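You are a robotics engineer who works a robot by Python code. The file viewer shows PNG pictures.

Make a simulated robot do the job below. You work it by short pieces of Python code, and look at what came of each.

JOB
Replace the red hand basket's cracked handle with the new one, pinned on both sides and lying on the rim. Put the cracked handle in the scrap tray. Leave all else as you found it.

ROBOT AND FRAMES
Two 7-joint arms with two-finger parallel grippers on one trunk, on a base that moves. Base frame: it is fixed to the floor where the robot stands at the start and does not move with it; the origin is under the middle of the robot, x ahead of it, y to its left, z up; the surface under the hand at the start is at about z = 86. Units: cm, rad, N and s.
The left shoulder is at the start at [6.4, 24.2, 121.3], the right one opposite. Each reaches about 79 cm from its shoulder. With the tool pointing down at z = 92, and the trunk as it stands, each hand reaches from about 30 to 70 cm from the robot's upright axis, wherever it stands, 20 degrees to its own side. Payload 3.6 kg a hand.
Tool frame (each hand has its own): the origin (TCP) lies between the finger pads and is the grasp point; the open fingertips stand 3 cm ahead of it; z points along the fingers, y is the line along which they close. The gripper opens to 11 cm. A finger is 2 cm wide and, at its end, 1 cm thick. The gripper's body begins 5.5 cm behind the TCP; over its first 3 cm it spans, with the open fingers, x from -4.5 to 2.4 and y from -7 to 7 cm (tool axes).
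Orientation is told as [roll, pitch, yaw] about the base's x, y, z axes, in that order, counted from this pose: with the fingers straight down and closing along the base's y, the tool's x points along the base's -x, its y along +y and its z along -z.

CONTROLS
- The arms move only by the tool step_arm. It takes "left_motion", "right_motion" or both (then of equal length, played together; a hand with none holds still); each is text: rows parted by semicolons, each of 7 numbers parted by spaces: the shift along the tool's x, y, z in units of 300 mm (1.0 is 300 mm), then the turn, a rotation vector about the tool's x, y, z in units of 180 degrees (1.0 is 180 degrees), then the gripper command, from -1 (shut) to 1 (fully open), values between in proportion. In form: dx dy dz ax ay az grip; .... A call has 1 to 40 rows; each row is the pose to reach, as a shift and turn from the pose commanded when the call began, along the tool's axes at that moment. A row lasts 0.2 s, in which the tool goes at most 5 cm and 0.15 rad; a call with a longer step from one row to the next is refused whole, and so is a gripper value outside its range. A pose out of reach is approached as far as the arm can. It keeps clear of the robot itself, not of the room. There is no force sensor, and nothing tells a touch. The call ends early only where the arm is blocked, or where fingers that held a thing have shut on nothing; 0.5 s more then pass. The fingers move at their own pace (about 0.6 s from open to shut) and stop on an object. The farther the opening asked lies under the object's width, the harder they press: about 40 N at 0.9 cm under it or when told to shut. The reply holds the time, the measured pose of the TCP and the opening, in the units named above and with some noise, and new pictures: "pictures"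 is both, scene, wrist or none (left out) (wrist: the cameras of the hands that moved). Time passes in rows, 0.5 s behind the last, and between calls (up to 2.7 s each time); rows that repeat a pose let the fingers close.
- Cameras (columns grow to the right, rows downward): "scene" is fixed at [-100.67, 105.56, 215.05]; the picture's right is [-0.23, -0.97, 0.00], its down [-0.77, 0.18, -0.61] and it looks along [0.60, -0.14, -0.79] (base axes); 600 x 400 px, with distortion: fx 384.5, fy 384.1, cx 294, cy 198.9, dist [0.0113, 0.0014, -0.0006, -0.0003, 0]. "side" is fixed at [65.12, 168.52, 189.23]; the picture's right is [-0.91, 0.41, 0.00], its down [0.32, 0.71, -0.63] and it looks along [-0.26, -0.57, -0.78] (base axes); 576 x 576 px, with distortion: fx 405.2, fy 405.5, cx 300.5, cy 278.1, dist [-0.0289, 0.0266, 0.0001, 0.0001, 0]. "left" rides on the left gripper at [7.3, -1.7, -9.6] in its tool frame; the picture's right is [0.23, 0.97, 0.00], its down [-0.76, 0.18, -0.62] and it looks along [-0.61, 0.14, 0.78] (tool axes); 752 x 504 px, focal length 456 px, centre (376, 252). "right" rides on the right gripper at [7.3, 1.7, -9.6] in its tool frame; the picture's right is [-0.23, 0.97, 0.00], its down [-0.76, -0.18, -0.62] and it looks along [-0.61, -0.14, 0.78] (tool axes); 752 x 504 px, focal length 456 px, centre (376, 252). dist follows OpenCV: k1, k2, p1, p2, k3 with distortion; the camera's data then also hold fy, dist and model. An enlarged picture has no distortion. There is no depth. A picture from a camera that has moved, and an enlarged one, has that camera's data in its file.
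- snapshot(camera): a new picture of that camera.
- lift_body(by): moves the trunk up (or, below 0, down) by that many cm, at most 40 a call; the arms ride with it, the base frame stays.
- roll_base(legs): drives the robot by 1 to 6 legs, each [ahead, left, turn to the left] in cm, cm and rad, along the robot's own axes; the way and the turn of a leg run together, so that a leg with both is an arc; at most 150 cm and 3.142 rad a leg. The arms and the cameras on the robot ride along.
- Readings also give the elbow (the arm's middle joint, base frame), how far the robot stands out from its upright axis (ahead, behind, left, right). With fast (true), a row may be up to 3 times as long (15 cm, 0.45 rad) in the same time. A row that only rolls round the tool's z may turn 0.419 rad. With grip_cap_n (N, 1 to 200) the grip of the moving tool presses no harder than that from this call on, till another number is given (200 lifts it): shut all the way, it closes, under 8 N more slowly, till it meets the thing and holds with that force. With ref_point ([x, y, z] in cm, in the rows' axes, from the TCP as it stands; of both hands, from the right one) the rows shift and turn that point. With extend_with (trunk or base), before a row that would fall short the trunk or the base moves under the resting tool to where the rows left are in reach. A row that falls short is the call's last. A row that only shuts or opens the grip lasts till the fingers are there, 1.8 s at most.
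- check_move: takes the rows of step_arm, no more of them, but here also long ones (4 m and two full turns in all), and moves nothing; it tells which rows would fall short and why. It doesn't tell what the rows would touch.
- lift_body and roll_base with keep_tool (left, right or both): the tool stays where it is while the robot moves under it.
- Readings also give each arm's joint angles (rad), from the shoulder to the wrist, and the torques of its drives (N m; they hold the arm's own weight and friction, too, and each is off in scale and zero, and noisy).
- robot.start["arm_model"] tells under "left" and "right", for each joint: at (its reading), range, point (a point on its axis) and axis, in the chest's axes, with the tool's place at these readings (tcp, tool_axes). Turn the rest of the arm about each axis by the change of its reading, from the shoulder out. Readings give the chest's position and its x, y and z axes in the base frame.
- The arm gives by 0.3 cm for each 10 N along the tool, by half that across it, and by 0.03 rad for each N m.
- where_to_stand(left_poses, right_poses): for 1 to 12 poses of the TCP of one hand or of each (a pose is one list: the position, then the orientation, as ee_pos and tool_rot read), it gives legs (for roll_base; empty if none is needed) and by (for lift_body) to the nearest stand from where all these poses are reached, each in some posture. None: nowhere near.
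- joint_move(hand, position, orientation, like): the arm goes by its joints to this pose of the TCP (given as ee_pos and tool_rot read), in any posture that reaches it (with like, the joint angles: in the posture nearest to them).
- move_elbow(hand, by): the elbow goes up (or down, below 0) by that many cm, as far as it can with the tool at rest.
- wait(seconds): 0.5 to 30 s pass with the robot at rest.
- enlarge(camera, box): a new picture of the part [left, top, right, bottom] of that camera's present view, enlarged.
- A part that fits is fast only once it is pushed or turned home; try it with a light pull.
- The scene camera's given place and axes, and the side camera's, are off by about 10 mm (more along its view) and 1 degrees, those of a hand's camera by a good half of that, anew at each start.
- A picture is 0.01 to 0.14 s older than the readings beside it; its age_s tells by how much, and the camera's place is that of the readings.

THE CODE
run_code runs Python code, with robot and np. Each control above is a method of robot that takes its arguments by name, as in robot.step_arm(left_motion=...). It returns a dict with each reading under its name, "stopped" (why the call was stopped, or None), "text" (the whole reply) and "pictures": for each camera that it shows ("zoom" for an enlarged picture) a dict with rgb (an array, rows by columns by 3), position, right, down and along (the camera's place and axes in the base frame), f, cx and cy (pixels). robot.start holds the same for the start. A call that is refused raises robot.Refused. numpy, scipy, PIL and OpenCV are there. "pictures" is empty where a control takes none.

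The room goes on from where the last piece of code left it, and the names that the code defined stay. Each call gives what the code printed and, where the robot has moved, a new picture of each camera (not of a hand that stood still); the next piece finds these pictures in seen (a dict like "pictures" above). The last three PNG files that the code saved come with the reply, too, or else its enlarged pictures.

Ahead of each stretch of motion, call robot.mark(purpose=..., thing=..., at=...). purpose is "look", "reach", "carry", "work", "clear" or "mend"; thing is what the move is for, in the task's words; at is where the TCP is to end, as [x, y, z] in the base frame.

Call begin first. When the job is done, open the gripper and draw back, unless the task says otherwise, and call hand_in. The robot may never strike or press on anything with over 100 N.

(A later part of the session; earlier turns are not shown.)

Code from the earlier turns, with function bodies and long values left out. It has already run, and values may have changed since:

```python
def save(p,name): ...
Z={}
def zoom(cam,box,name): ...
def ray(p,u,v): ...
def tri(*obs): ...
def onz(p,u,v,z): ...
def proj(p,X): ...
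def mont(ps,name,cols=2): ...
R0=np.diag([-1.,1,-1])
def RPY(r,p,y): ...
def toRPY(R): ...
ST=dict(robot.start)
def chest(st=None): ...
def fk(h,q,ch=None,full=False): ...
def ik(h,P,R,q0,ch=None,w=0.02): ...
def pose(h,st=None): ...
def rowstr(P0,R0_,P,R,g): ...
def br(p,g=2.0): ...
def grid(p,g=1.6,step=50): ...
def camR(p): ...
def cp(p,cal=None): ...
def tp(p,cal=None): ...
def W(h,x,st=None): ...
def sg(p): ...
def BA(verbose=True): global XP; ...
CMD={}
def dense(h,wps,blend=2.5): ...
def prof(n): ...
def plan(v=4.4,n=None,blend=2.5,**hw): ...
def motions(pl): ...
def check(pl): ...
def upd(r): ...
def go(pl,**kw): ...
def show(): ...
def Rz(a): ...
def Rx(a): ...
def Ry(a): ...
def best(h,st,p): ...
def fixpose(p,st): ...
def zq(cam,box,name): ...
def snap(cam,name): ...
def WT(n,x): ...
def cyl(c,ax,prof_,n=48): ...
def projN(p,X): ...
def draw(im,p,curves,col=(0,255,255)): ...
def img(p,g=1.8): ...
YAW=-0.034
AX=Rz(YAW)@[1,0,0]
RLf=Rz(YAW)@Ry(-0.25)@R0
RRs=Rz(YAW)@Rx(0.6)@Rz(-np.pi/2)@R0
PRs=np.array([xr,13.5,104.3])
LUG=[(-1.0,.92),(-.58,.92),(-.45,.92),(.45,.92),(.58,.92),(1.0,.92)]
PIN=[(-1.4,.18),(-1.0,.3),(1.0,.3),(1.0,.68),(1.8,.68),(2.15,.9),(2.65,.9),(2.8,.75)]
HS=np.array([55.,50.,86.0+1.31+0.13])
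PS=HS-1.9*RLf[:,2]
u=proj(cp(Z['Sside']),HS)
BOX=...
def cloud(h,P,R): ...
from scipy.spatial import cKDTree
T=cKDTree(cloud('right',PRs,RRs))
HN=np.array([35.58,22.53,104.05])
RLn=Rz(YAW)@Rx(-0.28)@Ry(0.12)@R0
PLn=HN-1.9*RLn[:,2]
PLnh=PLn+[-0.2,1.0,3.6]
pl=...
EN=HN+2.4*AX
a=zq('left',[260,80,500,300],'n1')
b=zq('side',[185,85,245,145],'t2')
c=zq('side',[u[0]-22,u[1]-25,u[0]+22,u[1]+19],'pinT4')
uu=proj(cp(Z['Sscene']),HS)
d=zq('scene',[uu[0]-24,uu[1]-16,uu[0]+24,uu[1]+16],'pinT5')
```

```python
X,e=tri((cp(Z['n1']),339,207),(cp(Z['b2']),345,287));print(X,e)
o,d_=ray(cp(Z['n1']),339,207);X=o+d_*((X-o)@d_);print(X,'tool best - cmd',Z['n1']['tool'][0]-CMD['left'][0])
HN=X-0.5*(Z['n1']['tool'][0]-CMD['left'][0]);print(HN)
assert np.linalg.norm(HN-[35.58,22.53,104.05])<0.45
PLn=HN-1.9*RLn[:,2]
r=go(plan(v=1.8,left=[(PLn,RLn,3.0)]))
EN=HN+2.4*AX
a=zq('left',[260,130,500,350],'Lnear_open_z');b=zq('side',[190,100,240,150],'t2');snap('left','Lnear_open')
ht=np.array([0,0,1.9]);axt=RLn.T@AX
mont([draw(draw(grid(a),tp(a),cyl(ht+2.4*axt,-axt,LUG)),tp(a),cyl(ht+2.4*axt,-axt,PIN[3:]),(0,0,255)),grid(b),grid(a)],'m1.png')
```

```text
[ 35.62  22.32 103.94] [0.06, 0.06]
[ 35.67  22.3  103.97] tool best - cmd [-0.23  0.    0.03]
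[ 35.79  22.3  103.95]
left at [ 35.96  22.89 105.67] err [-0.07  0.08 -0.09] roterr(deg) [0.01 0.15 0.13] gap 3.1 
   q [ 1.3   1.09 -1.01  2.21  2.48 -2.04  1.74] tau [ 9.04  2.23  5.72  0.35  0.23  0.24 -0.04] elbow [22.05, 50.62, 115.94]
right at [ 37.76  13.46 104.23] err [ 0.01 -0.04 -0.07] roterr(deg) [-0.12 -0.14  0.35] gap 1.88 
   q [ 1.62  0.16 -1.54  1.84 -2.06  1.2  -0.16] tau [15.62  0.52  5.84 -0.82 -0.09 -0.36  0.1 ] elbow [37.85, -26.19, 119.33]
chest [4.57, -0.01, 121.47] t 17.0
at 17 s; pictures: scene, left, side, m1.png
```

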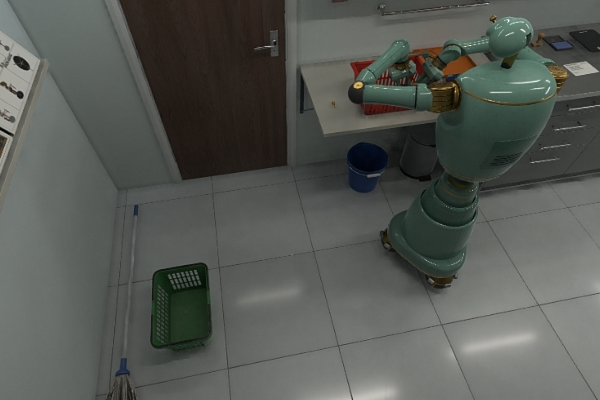

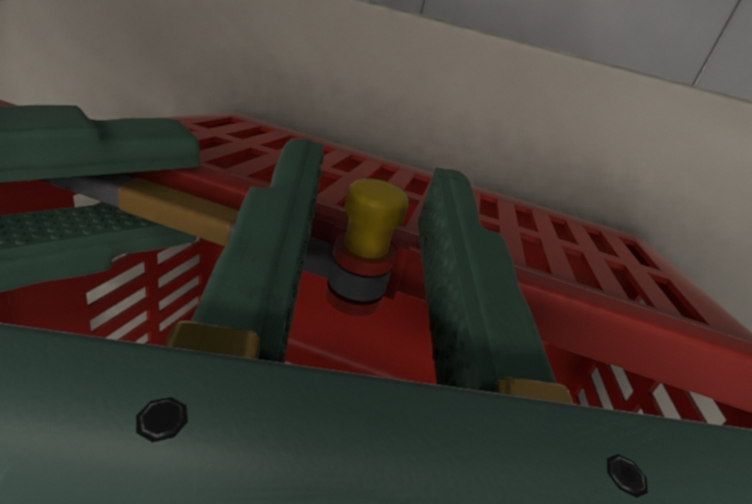

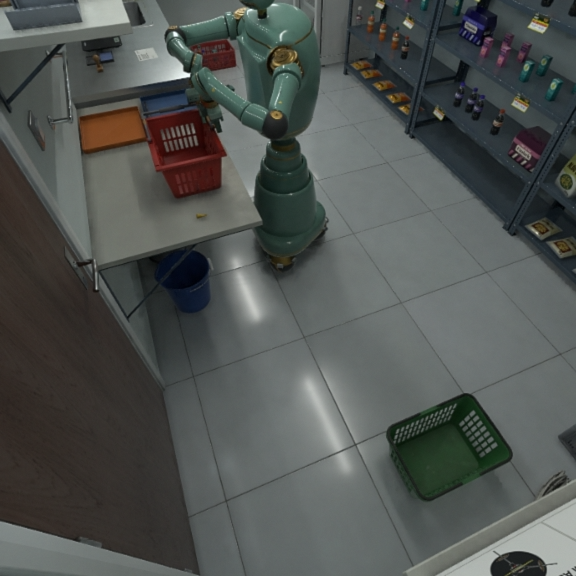

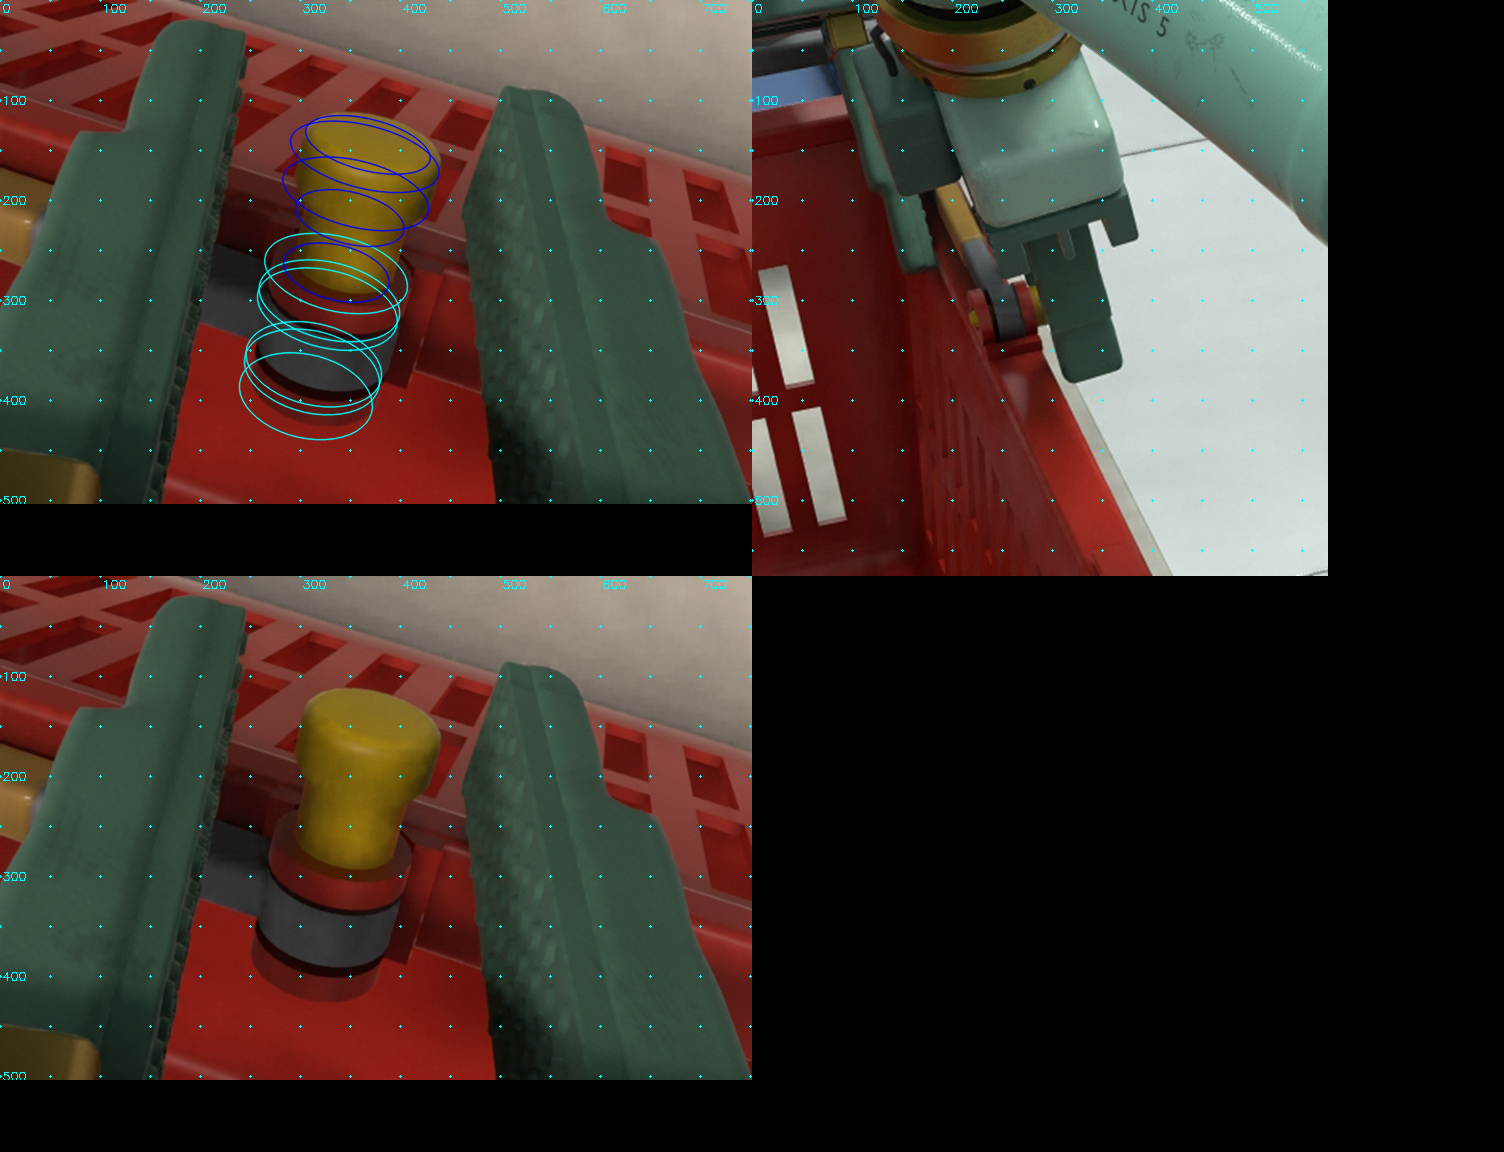

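```python
r=go({'left':[(PLn,RLn,0)]})
a=zq('left',[260,150,500,370],'Lnear_shut_z');snap('left','Lnear_shut');b=zq('side',[196,108,232,144],'Snear_shut');stN=dict(ST)
assert 1.3<ST['left_finger_gap']<1.7
robot.mark(purpose='work',thing='near pin',at=list(map(float,PLn-3.2*AX)))
r=go(plan(v=0.55,left=[(PLn-3.2*AX,RLn,0)]))
c=zq('left',[260,150,500,370],'Lnear_out_z');snap('left','Lnear_out');d=zq('side',[196,108,232,144],'Snear_out')
mont([grid(a,2.2),grid(b),grid(c,2.2),grid(d)],'m1.png')
```

```text
left at [ 35.94  22.93 105.65] err [-0.09  0.12 -0.11] roterr(deg) [0.01 0.27 0.25] gap 1.46 
   q [ 1.29  1.09 -1.01  2.21  2.48 -2.04  1.74] tau [ 9.03  2.93  5.82  0.25  0.01  0.21 -0.01] elbow [22.05, 50.62, 115.94]
right at [ 37.78  13.45 104.25] err [ 0.03 -0.05 -0.05] roterr(deg) [-0.24 -0.18 -0.03] gap 1.88 
   q [ 1.62  0.16 -1.54  1.84 -2.06  1.2  -0.16] tau [15.16  0.72  5.75 -0.06 -0.11 -0.48  0.09] elbow [37.85, -26.19, 119.33]
chest [4.56, -0.01, 121.47] t 17.5
left at [ 32.66  22.85 105.81] err [-0.17 -0.07  0.05] roterr(deg) [-0.04  0.27  0.31] gap 1.45 
   q [ 1.28  1.17 -1.    2.33  2.48 -1.99  1.76] tau [ 8.09  2.5   5.18 -0.25  0.36  0.16  0.01] elbow [20.56, 51.74, 116.74]
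right at [ 37.75  13.49 104.24] err [ 0.   -0.01 -0.06] roterr(deg) [-0.24 -0.23  0.23] gap 1.88 
   q [ 1.62  0.16 -1.54  1.84 -2.06  1.2  -0.17] tau [15.51  0.78  5.67 -1.36  0.06 -0.19  0.06] elbow [37.85, -26.19, 119.33]
chest [4.55, -0.0, 121.47] t 19.5
at 20 s; pictures: scene, left, side, m1.png
```

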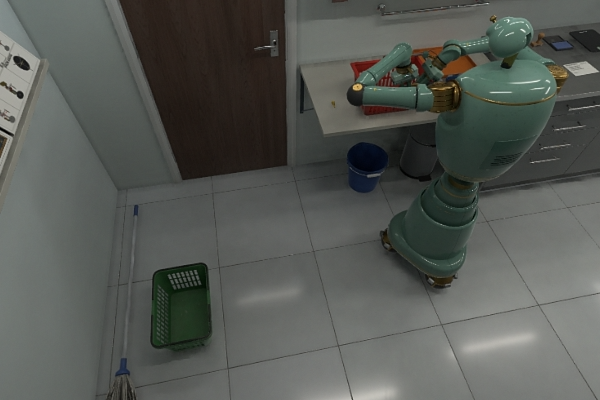

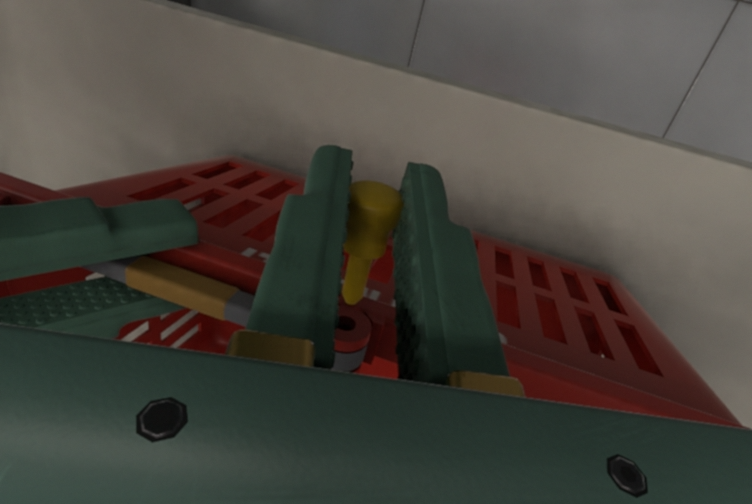

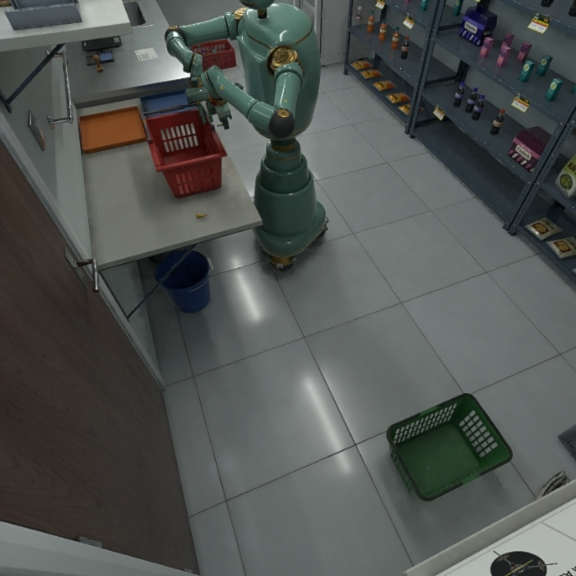

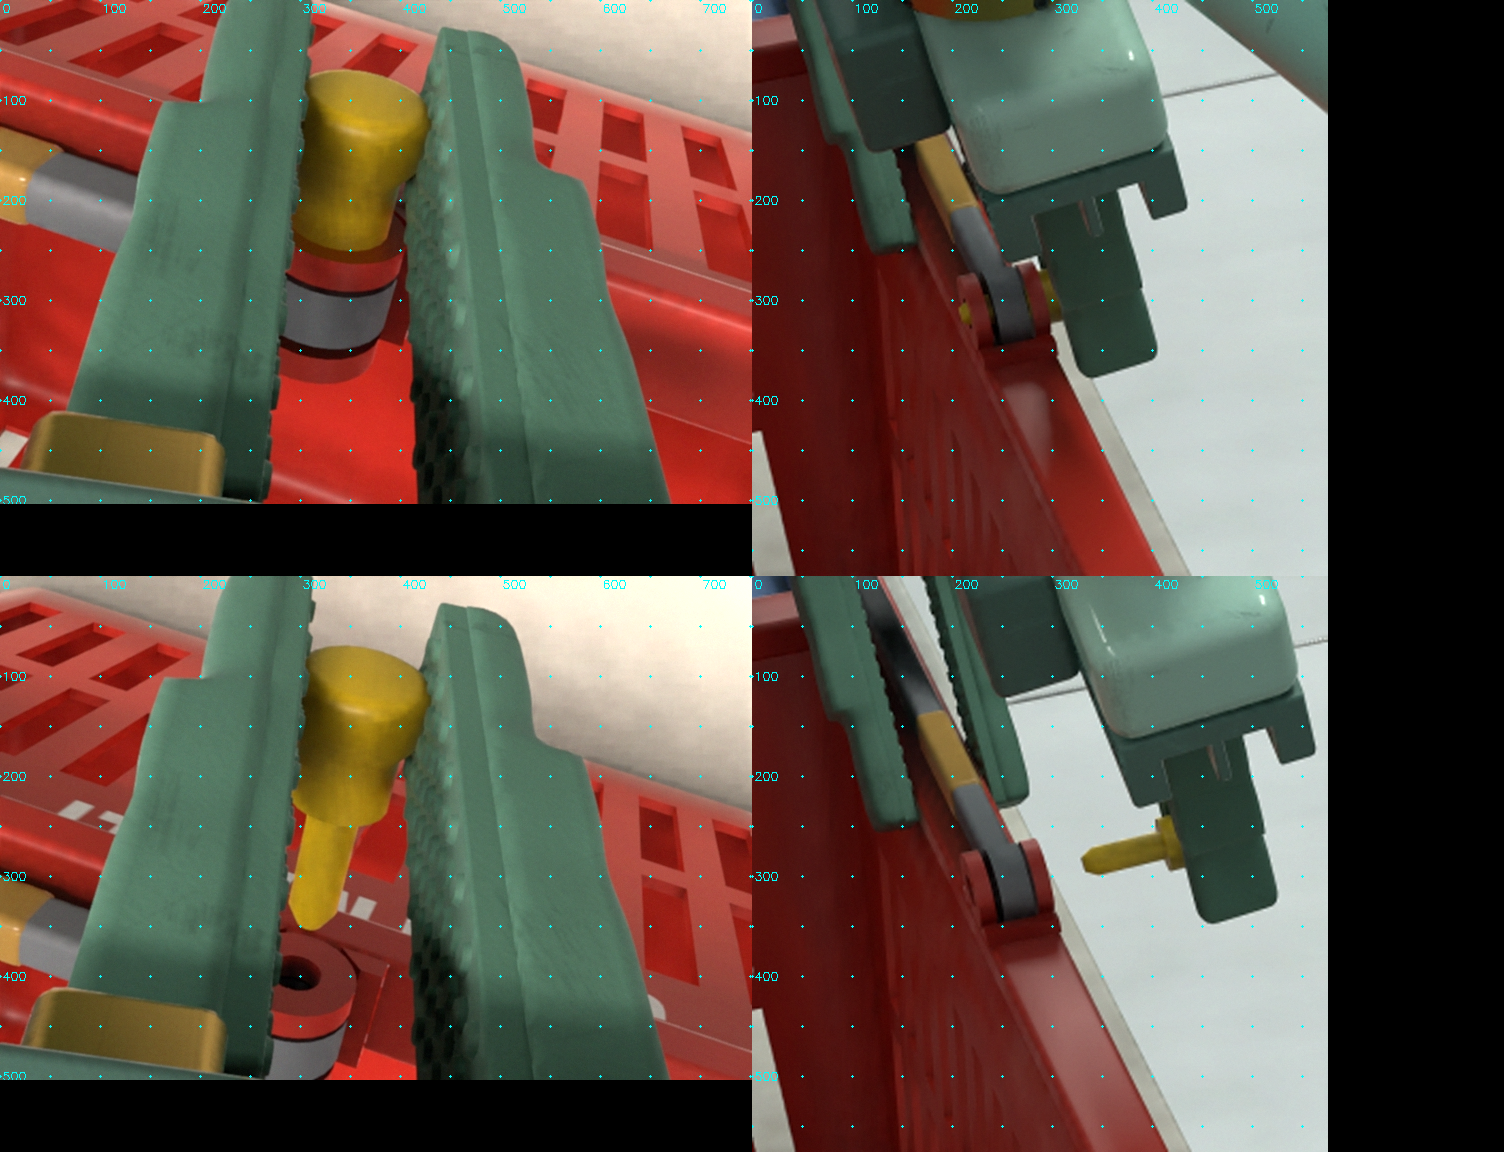

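```python
GO_=(XP['gripN']+XP['gripF'])/2+[0.05,-0.05,0];print(GO_)
RRo=Rz(YAW)@Rx(0.25)@R0;PRo=GO_-2.1*RRo[:,2]
pl=plan(right=[(PRs-6*RRs[:,2],RRs,4.2),(PRo-5*RRo[:,2],RRo,4.2)],blend=1.5)
pl['right']=[(PRs,RRs,3.6)]+[(P,R,max(g,3.6)) for P,R,g in pl['right']]
TL=cKDTree(cloud('left',*CMD['left']));print(min(TL.query(cloud('right',P,R))[0].min() for P,R,g in pl['right']))
check(pl)
robot.mark(purpose='reach',thing='cracked handle',at=list(map(float,PRo)))
r=go(pl)
a=snap('right','ro1');b=zq('side',[135,85,215,165],'t2');c=zq('left',[260,150,500,370],'Lnear_rel_z');d=zq('scene',[372,40,462,100],'t3')
mont([draw(grid(a),cp(a),cyl(GO_,AX,[(-5,1.05),(5,1.05)])),grid(b),grid(c,2.2),grid(d)],'m1.png')
```

```text
[ 49.4    1.94 103.98]
3.0570645949721116
17 rows: every row is in reach
left at [ 32.68  22.82 105.81] err [-0.15 -0.1   0.05] roterr(deg) [0.01 0.21 0.08] gap 1.45 
   q [ 1.28  1.17 -1.    2.33  2.48 -1.99  1.76] tau [8.44 2.73 5.15 0.17 0.34 0.14 0.03] elbow [20.56, 51.74, 116.74]
right at [ 49.24   0.05 111.01] err [-0.1  -0.13  0.15] roterr(deg) [ 0.11 -0.23  0.06] gap 4.16 
   q [ 1.97  0.3  -1.68  1.52 -1.69  1.57 -2.38] tau [16.85  2.1   4.87 -3.09  0.07 -0.07  0.07] elbow [36.09, -30.32, 129.37]
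chest [4.56, -0.01, 121.47] t 23.6
at 24 s; pictures: scene, right, side, m1.png
```

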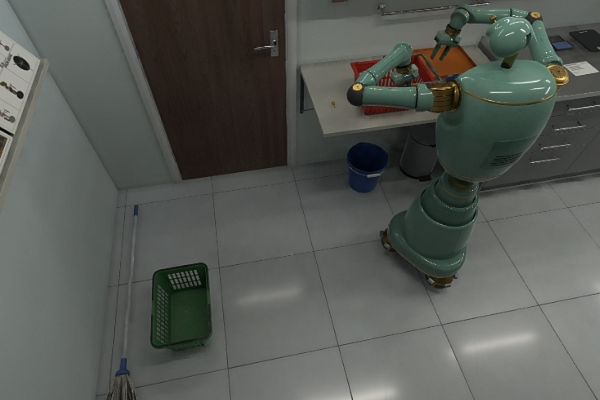

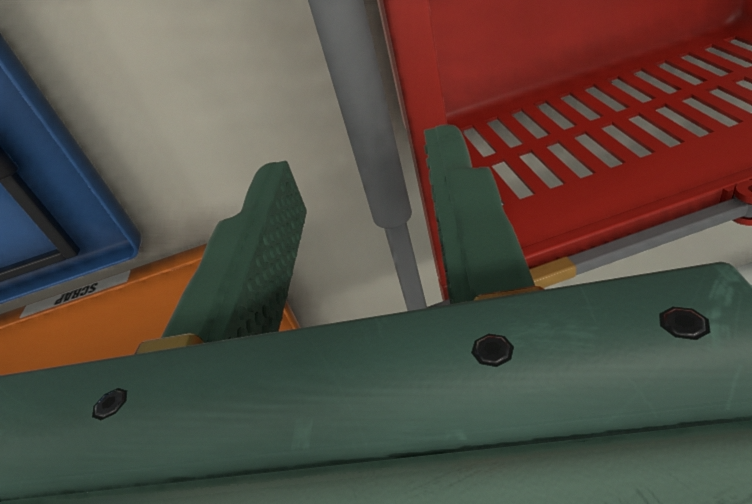

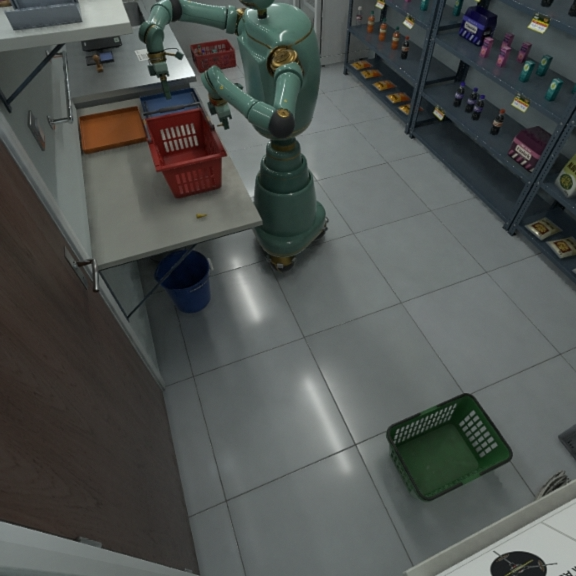

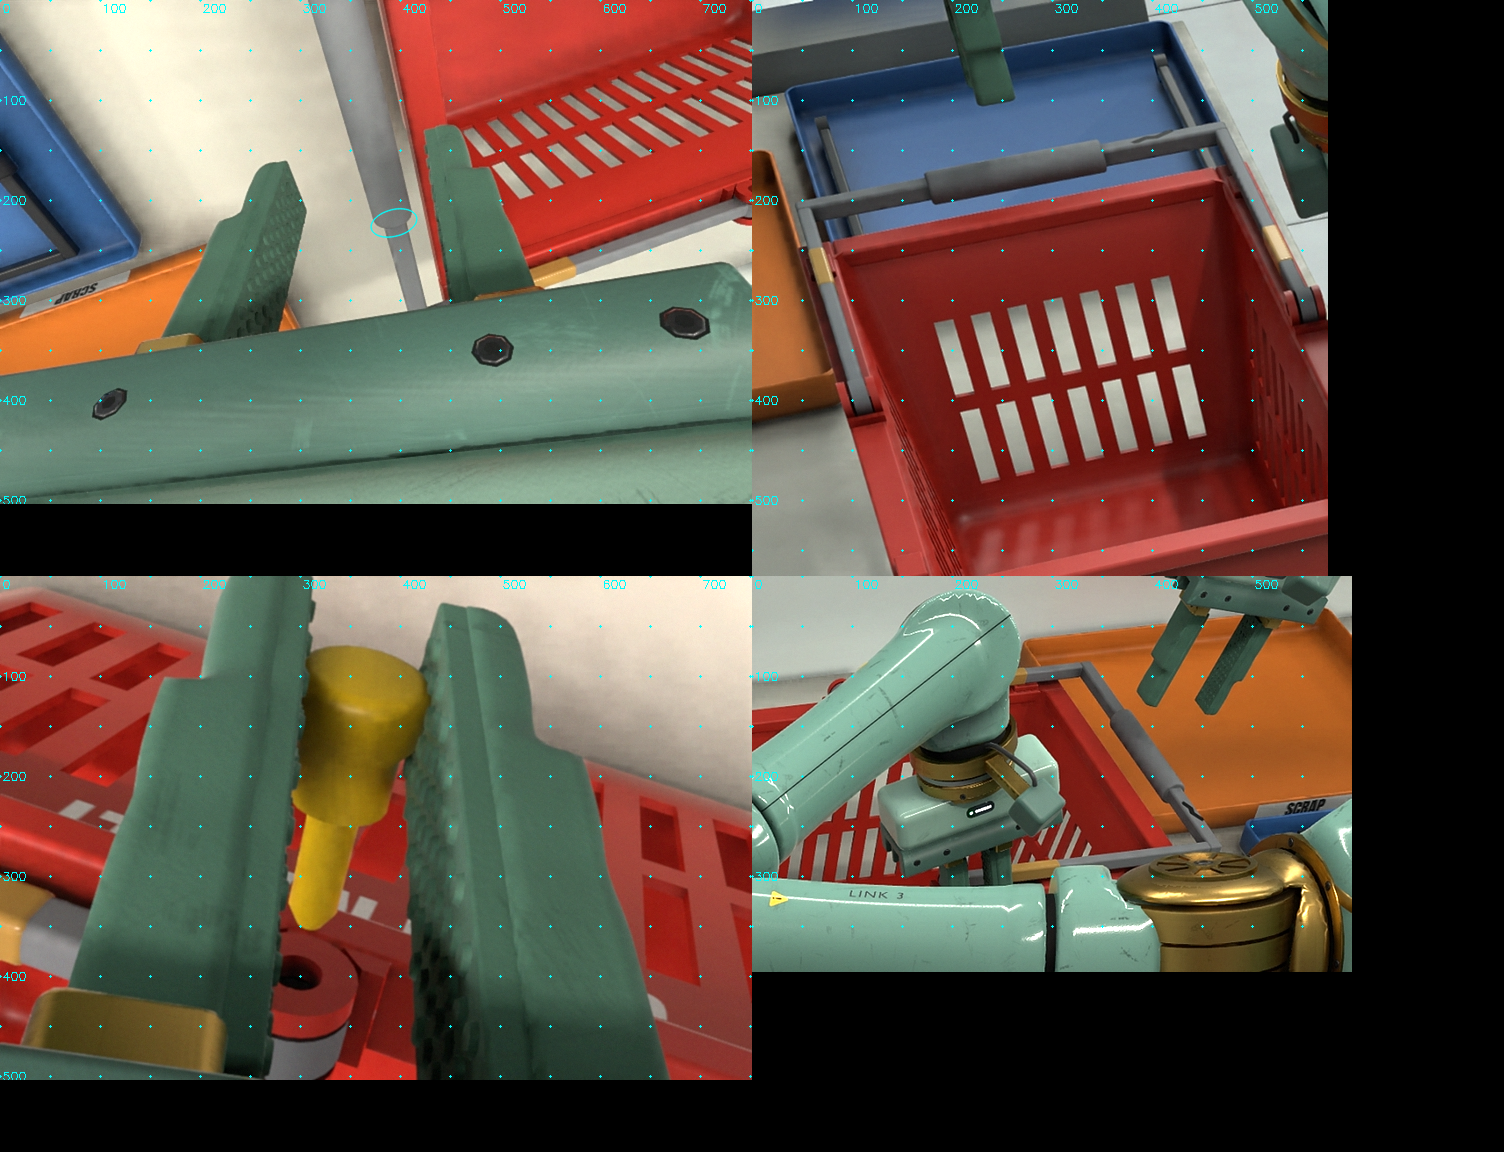

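```python
zq('side',[132,124,168,160],'Sfar_old');zq('side',[196,108,232,144],'Snear_old');zq('side',[135,85,215,165],'Sold_all')
print('rail end',tri((cp(Z['Sside']),71,121),(cp(Z['Sscene']),384,13)))
print('wall',onz(cp(Z['Lfar_out']),200,216,86),onz(cp(Z['Lfar_out']),700,299,86))
GO_=GO_+[-0.05,-0.05,0];PRo=GO_-2.1*RRo[:,2]
pl=plan(v=2.5,right=[(PRo,RRo,3.4)]);pl['right'].append((PRo,RRo,0))
r=go(pl)
snap('right','ro2');zq('side',[135,85,215,165],'Sold_grip')
assert 1.3<ST['right_finger_gap']<2.3
robot.mark(purpose='carry',thing='cracked handle',at=[64.6,-23.4,90.0])
r=go(plan(v=1.8,right=[(PRo+[0,0,2.5],RRo,0),(PRo+[0,-1.5,4],RRo,0)],blend=0.8))
b=zq('side',[125,70,225,170],'t2');d=zq('scene',[372,30,482,100],'t3')
mont([grid(b),grid(d)],'m1.png')
```

```text
rail end (array([ 85.25,  15.65, 114.54]), [0.44, 0.44])
wall [91.71  8.67 86.  ] [91.95 58.86 86.  ]
left at [ 32.68  22.82 105.81] err [-0.15 -0.1   0.05] roterr(deg) [0.01 0.21 0.08] gap 1.45 
   q [ 1.28  1.17 -1.    2.33  2.48 -1.99  1.76] tau [8.26 2.62 5.19 0.07 0.34 0.19 0.02] elbow [20.56, 51.74, 116.74]
right at [ 49.32   1.27 106.21] err [-0.01 -0.1   0.2 ] roterr(deg) [-0.   -0.11  0.06] gap 1.64 
   q [ 1.88  0.27 -1.72  1.52 -1.74  1.48 -2.32] tau [17.57  1.1   5.44 -3.04  0.1   0.   -0.01] elbow [37.02, -29.49, 126.37]
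chest [4.56, -0.01, 121.47] t 25.0
left at [ 32.68  22.82 105.81] err [-0.15 -0.1   0.05] roterr(deg) [0.   0.1  0.25] gap 1.45 
   q [ 1.28  1.17 -1.    2.33  2.48 -1.99  1.76] tau [8.82 2.5  5.14 0.17 0.35 0.15 0.05] elbow [20.56, 51.74, 116.74]
right at [ 49.38  -0.32 110.  ] err [ 0.05 -0.19 -0.01] roterr(deg) [-0.   -0.11  0.06] gap 1.66 
   q [ 1.95  0.31 -1.69  1.53 -1.7   1.55 -2.37] tau [17.67  1.09  5.04 -4.03  0.15  0.07 -0.04] elbow [36.25, -30.88, 129.12]
chest [4.57, -0.02, 121.47] t 26.2
at 26 s; pictures: scene, right, side, m1.png
```

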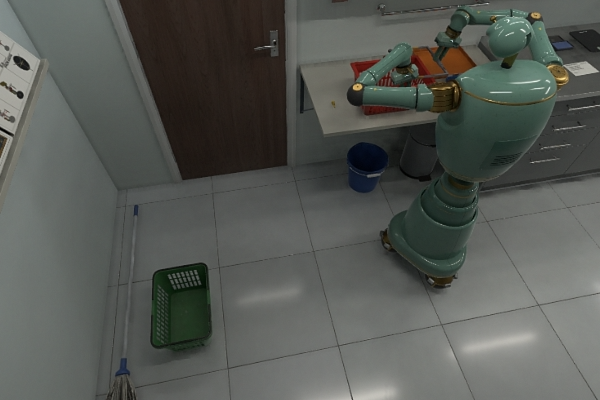

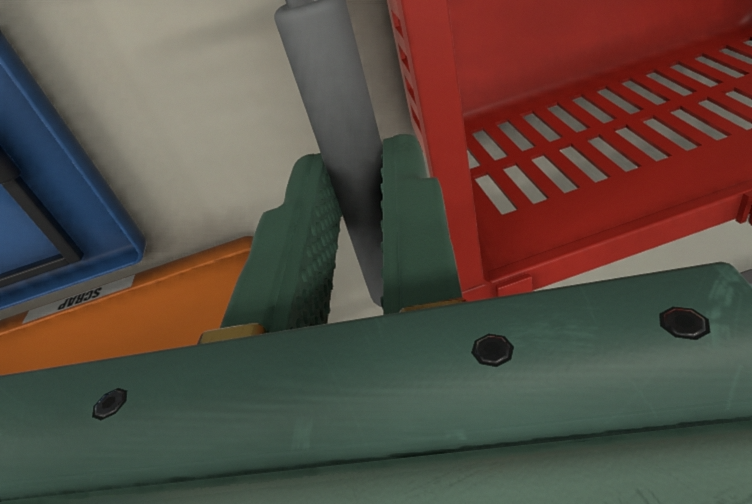

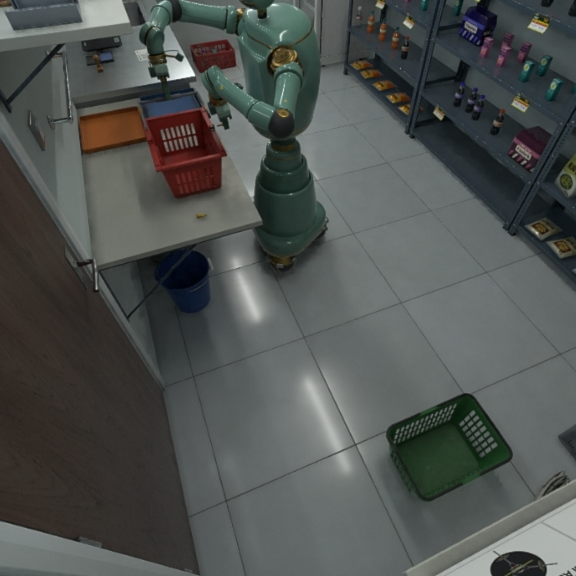

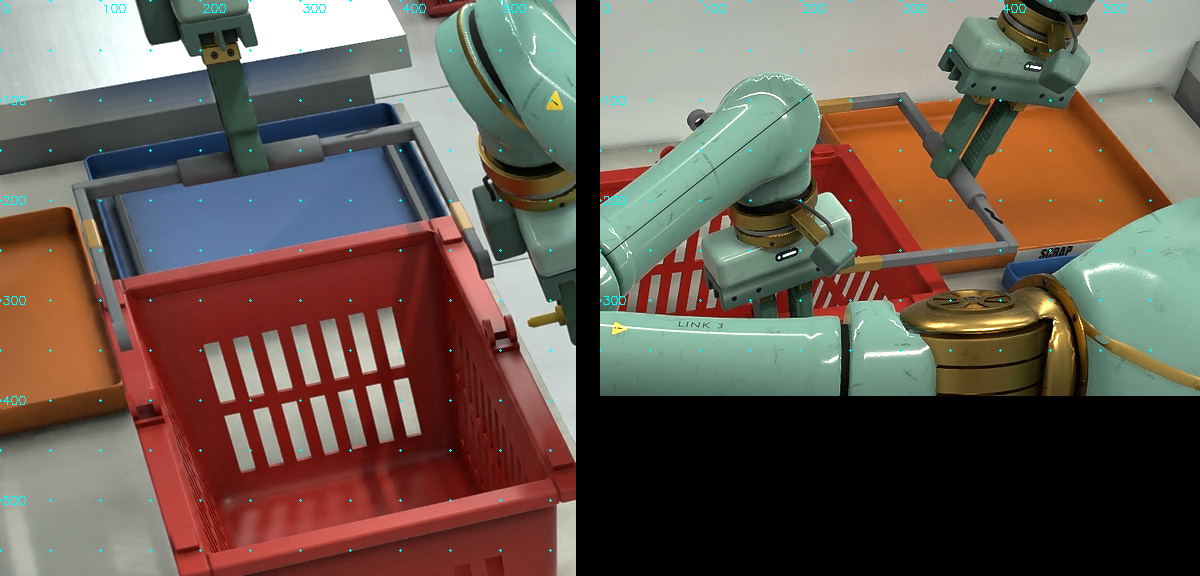

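```python
a=zq('side',[136,126,166,156],'Sfar_empty');b=zq('side',[196,112,226,142],'Snear_empty');c=zq('left',[290,280,440,380],'Lnear_empty');d=zq('side',[70,90,160,180],'tray1')
mont([grid(a,2.4),grid(b,2.4),grid(c,2.6),grid(d)],'m1.png')
def handle(G,R):
    # crossbar along R[:,0], arms along R[:,1]
    t=np.linspace(0,1,21)[:,None];c=[G+R[:,0]*s*11.95 for s in(-1,1)]
    return [c[0]+t*(c[1]-c[0])]+[x+t*R[:,1]*20.9 for x in c]
Rh0=Rz(YAW);Rin=RRo.T@Rh0
RRt=Rz(-np.pi/2-0.006)@RRo;GT=np.array([65.1,-23.4,87.95]);PRt=GT-2.1*RRt[:,2]
pl=plan(right=[([50.5,-8,110],Rz(-0.2)@RRo,0),([60,-22,108.5],Rz(-1.1)@RRo,0),(PRt+[0,0,8],RRt,0),(PRt+[0,0,3.5],RRt,0)],blend=3)
check(pl)
for P,R,g in pl['right']:
    Hh=np.concatenate(handle(P+2.1*R[:,2],R@Rin));m=(Hh[:,0]<66)&(Hh[:,1]>0)
    print(P,Hh.max(0),Hh[m,2].min().round(1) if m.any() else None)
```

```text
16 rows: every row is in reach
[ 49.51  -1.29 110.01] [ 62.79  20.84 107.98] 108.0
[ 49.85  -3.61 110.01] [ 64.33  19.1  107.97] 108.0
[ 50.45  -6.88 109.98] [ 66.68  16.59 107.94] 107.9
[ 51.59  -9.6  109.83] [ 69.95  14.56 107.79] 107.8
[ 52.98 -11.66 109.61] [ 73.33  12.85 107.57] 107.6
[ 54.38 -13.72 109.39] [ 76.36  10.7  107.35] 107.4
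[ 55.78 -15.78 109.17] [ 79.     8.13 107.13] 107.1
[ 57.18 -17.84 108.95] [ 81.24   5.13 106.91] 106.9
[ 58.58 -19.9  108.72] [ 83.06   1.74 106.69] None
[ 59.95 -21.64 107.98] [ 84.42  -1.71 105.94] None
[ 61.25 -22.38 105.63] [ 85.28  -4.52 103.6 ] None
[ 62.52 -22.76 102.71] [ 85.69  -7.28 100.68] None
[ 63.78 -23.14  99.78] [ 85.7  -10.27  97.74] None
[ 64.45 -23.34  96.88] [ 86.18 -11.41  94.85] None
[ 64.58 -23.38  94.66] [ 86.46 -11.46  92.62] None
[ 64.58 -23.38  93.48] [ 86.46 -11.46  91.45] None
at 26 s; pictures: scene, side, m1.png
```

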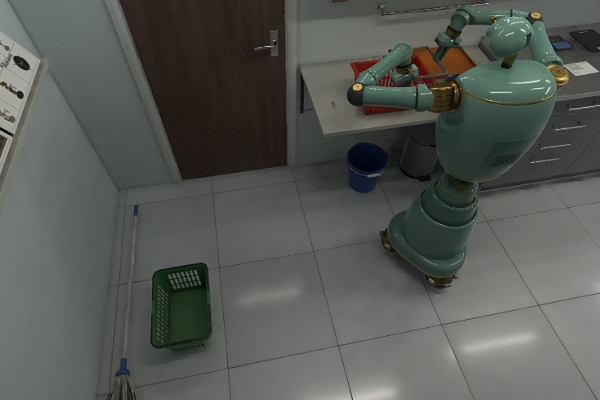

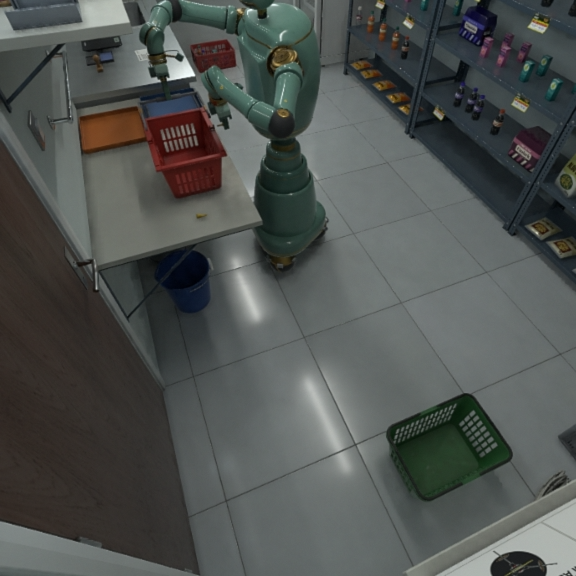

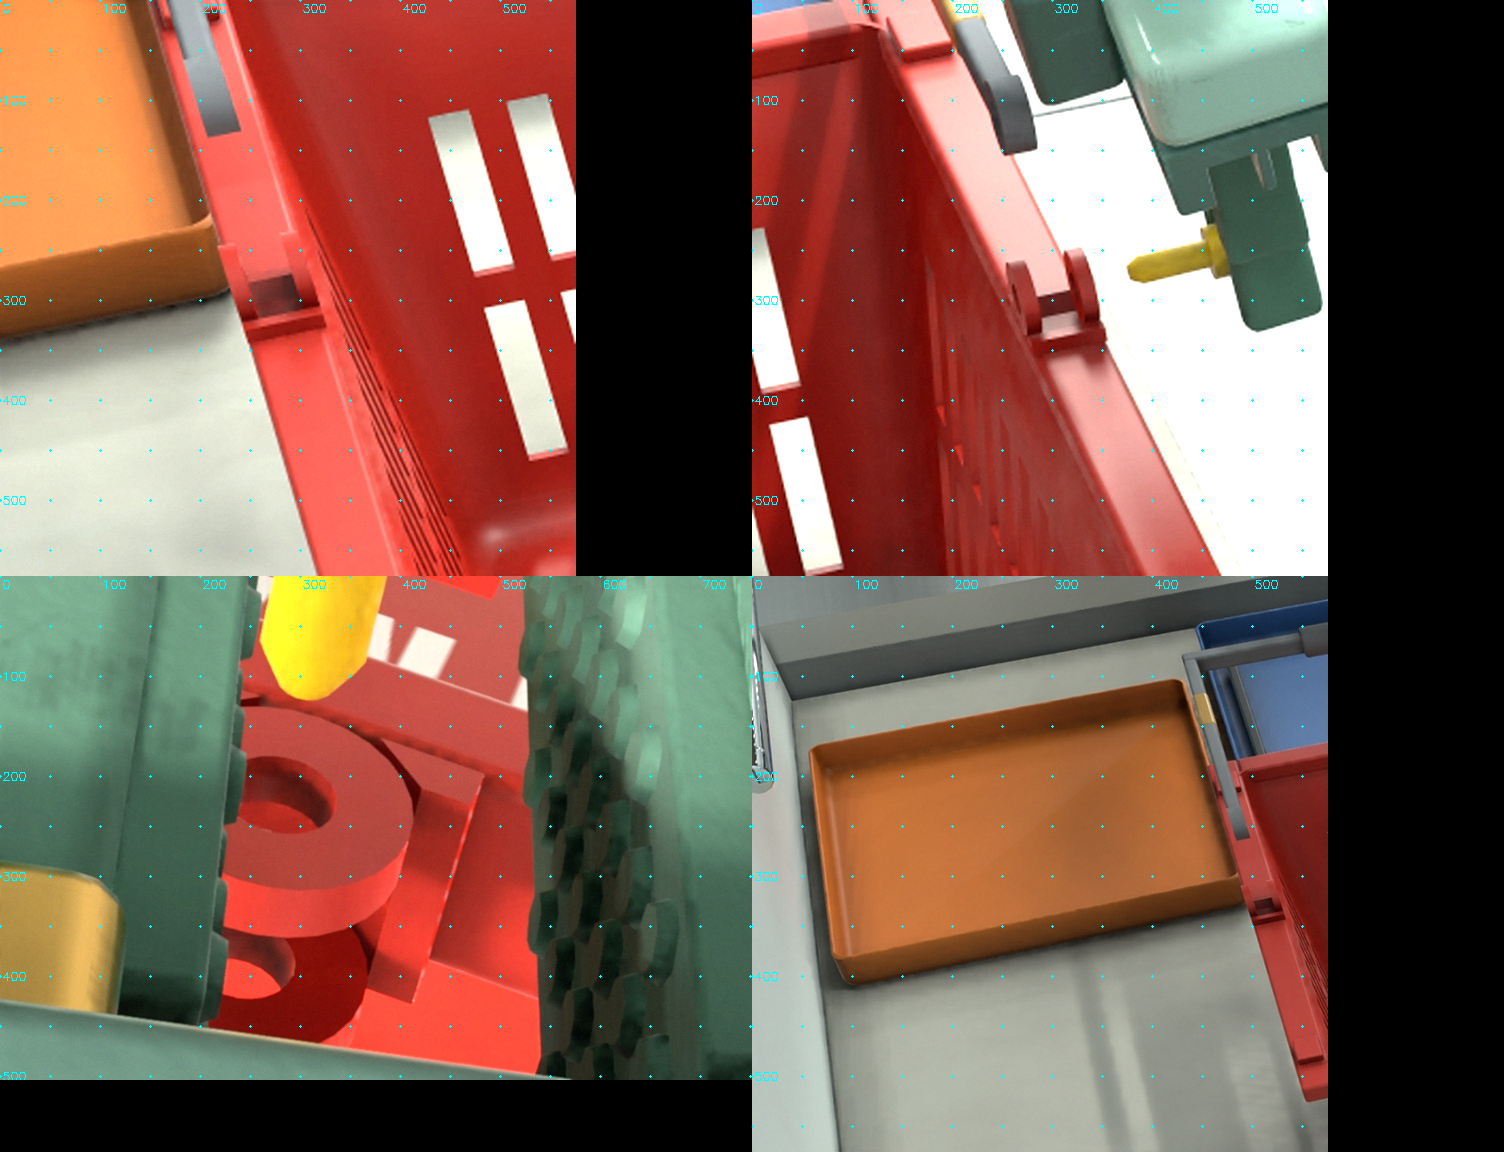

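```python
p=cp(Z['tray1']);print([onz(p,*uv,88.7) for uv in ((57,171),(433,102),(489,298),(82,383))])
r=go(pl)
a=zq('side',[70,85,160,175],'t2');d=zq('scene',[402,35,502,101],'t3');c=zq('side',[135,80,205,130],'blue1');e=snap('right','rt1')
mont([grid(a),grid(d),grid(c,2.2),grid(e)],'m1.png')
```

```text
[array([ 88.29, -38.2 ,  88.7 ]), array([ 60.92, -37.25,  88.7 ]), array([61.97, -8.16, 88.7 ]), array([89.13, -8.77, 88.7 ])]
left at [ 32.7   22.81 105.81] err [-0.13 -0.11  0.05] roterr(deg) [0.13 0.26 0.12] gap 1.45 
   q [ 1.28  1.17 -1.    2.33  2.48 -1.99  1.76] tau [ 7.95  2.92  5.1  -0.06  0.33  0.16 -0.01] elbow [20.56, 51.74, 116.74]
right at [ 64.43 -23.55  93.45] err [-0.15 -0.17 -0.03] roterr(deg) [ 0.05 -0.06 -0.01] gap 1.66 
   q [ 1.64  0.5  -1.81  1.11 -2.03  1.31 -1.24] tau [20.37  1.09  4.43 -1.81 -0.25 -0.14  0.05] elbow [35.42, -36.61, 119.14]
chest [4.58, -0.03, 121.47] t 29.8
at 30 s; pictures: scene, right, side, m1.png
```

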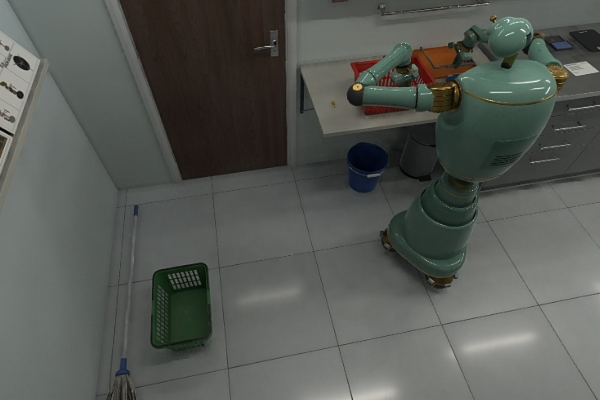

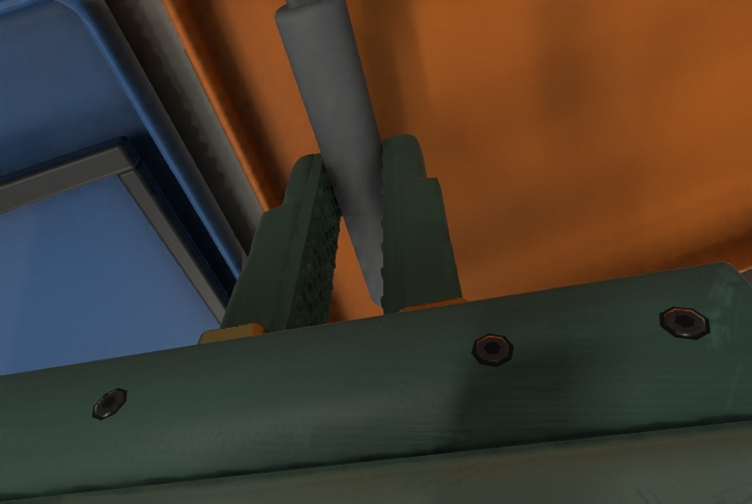

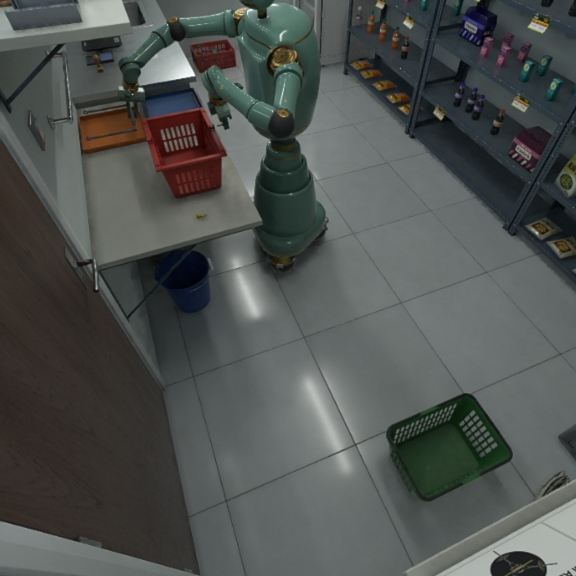

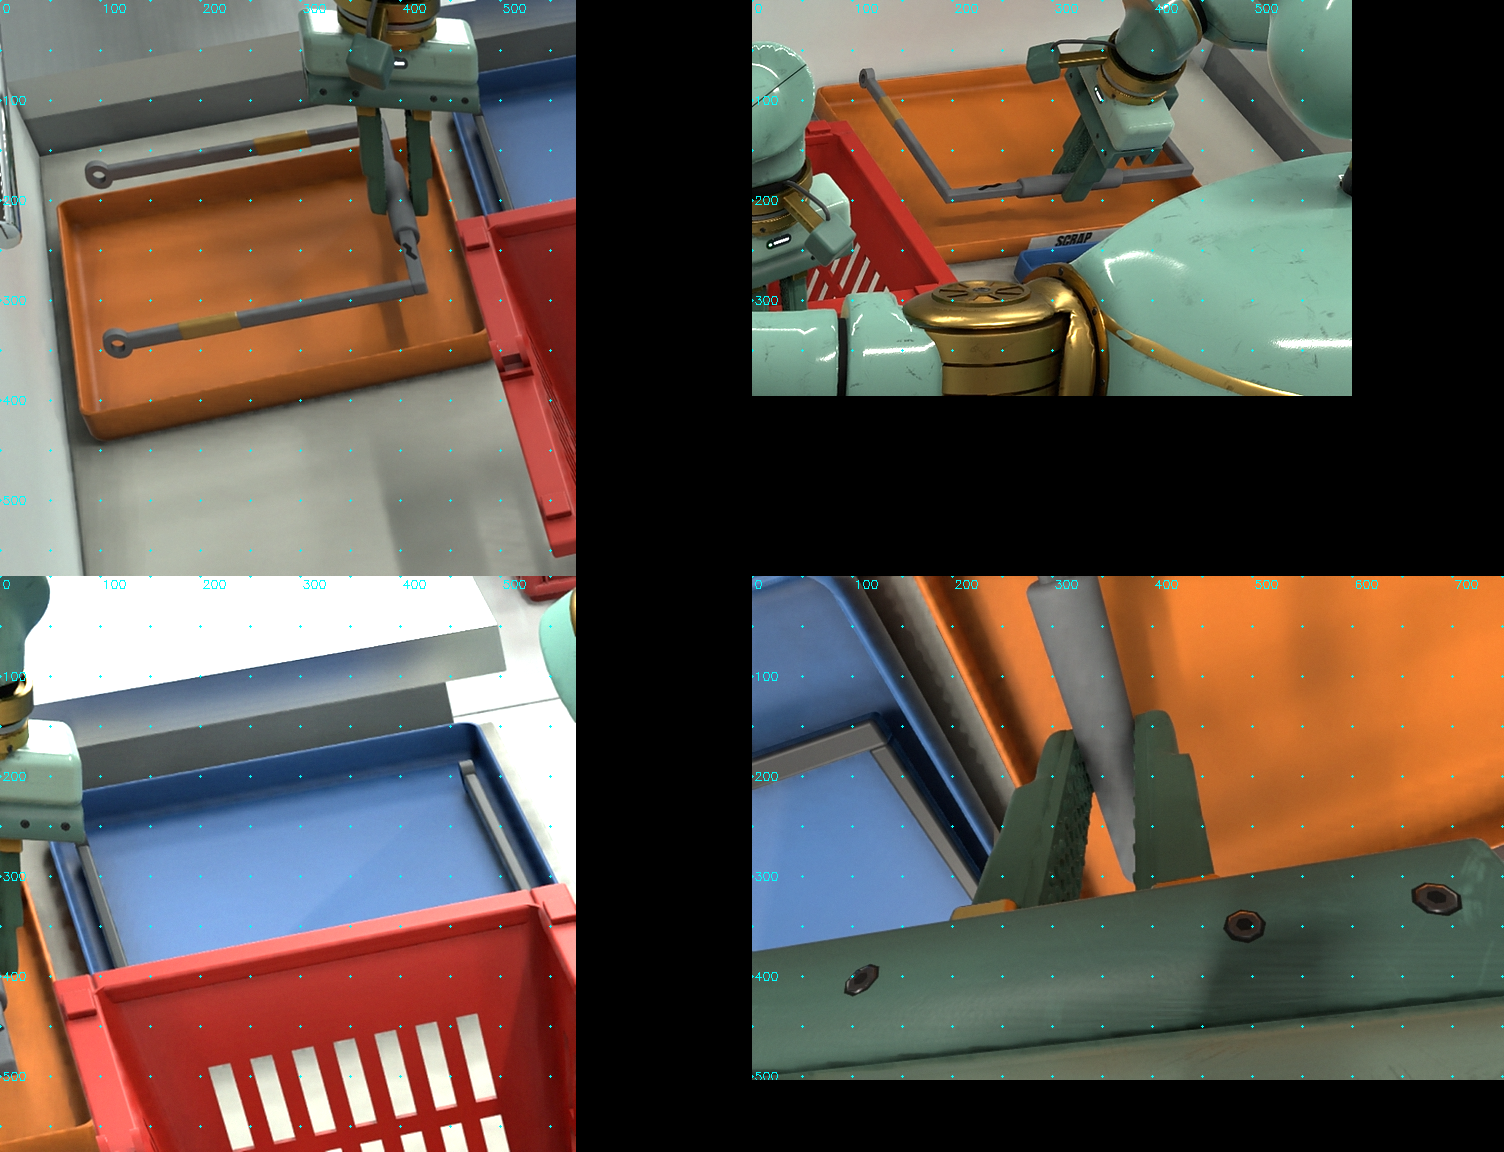

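```python
eL=tri((cp(Z['t2']),118,342),(cp(Z['t3']),115,77));print(eL,tri((cp(Z['t2']),418,286),(cp(Z['t3']),197,195)),onz(cp(Z['t2']),98,174,eL[0][2]))
assert eL[0][0]<86.5 and 90.3<eL[0][2]<92.5
GT=np.array([65.35,-23.0,87.95]);PRt=GT-2.1*RRt[:,2]
robot.mark(purpose='carry',thing='cracked handle',at=list(map(float,PRt)))
r=go(plan(v=1.3,right=[(PRt,RRt,0)]))
robot.mark(purpose='clear',thing='cracked handle',at=list(map(float,PRt)))
r=go({'right':[(PRt,RRt,2.7)]})
a=zq('side',[70,85,160,175],'t2');e=snap('right','rt2')
print('new far corner',onz(cp(Z['rt1']),127,155,87.75))
print('near eye',onz(cp(Z['blue1']),467,194,87.2),'far eye',onz(cp(Z['Sold_all']),71,123,87.2),onz(cp(Z['Rf1']),54,236,87.2), tri((cp(Z['Sold_all']),71,123),(cp(Z['Rf1']),54,236)))
print('grip ends',onz(cp(Z['f']),160,137,87.25),onz(cp(Z['f']),252,300,87.25))
mont([grid(a),grid(e)],'m1.png')
```

```text
(array([ 85.45, -12.06,  91.38]), [0.0, 0.0]) (array([ 65.58, -11.38,  91.17]), [0.01, 0.01]) [ 84.56 -35.71  91.38]
left at [ 32.69  22.81 105.82] err [-0.14 -0.11  0.06] roterr(deg) [0.13 0.26 0.12] gap 1.45 
   q [ 1.28  1.17 -1.    2.33  2.48 -1.99  1.76] tau [8.16 2.68 5.08 0.14 0.29 0.18 0.  ] elbow [20.56, 51.74, 116.74]
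right at [ 64.64 -23.08  89.98] err [-0.19 -0.1  -0.  ] roterr(deg) [-0.06 -0.11 -0.01] gap 1.66 
   q [ 1.57  0.46 -1.81  1.04 -2.03  1.25 -1.23] tau [19.76  0.7   4.31 -2.17 -0.07 -0.06  0.  ] elbow [35.11, -35.58, 117.07]
chest [4.56, -0.03, 121.47] t 31.1
left at [ 32.68  22.81 105.81] err [-0.15 -0.11  0.05] roterr(deg) [0.13 0.26 0.12] gap 1.45 
   q [ 1.28  1.17 -1.    2.33  2.48 -1.99  1.76] tau [8.62 2.58 5.13 0.07 0.32 0.2  0.  ] elbow [20.56, 51.74, 116.74]
right at [ 64.66 -23.08  89.95] err [-0.17 -0.1  -0.03] roterr(deg) [-0.06 -0.05 -0.01] gap 2.69 
   q [ 1.57  0.46 -1.81  1.03 -2.03  1.25 -1.23] tau [20.44  1.63  4.18 -2.06 -0.07 -0.06 -0.02] elbow [35.37, -35.55, 116.88]
chest [4.56, -0.02, 121.47] t 31.9
new far corner [ 58.3  -21.37  87.75]
near eye [ 33.25 -41.63  87.2 ] far eye [ 57.04 -42.56  87.2 ] [ 57.54 -41.02  87.2 ] (array([ 57.05, -39.92,  88.31]), [0.17, 0.17])
grip ends [ 41.45 -20.48  87.25] [ 51.05 -20.92  87.25]
at 32 s; pictures: scene, right, side, m1.png
```

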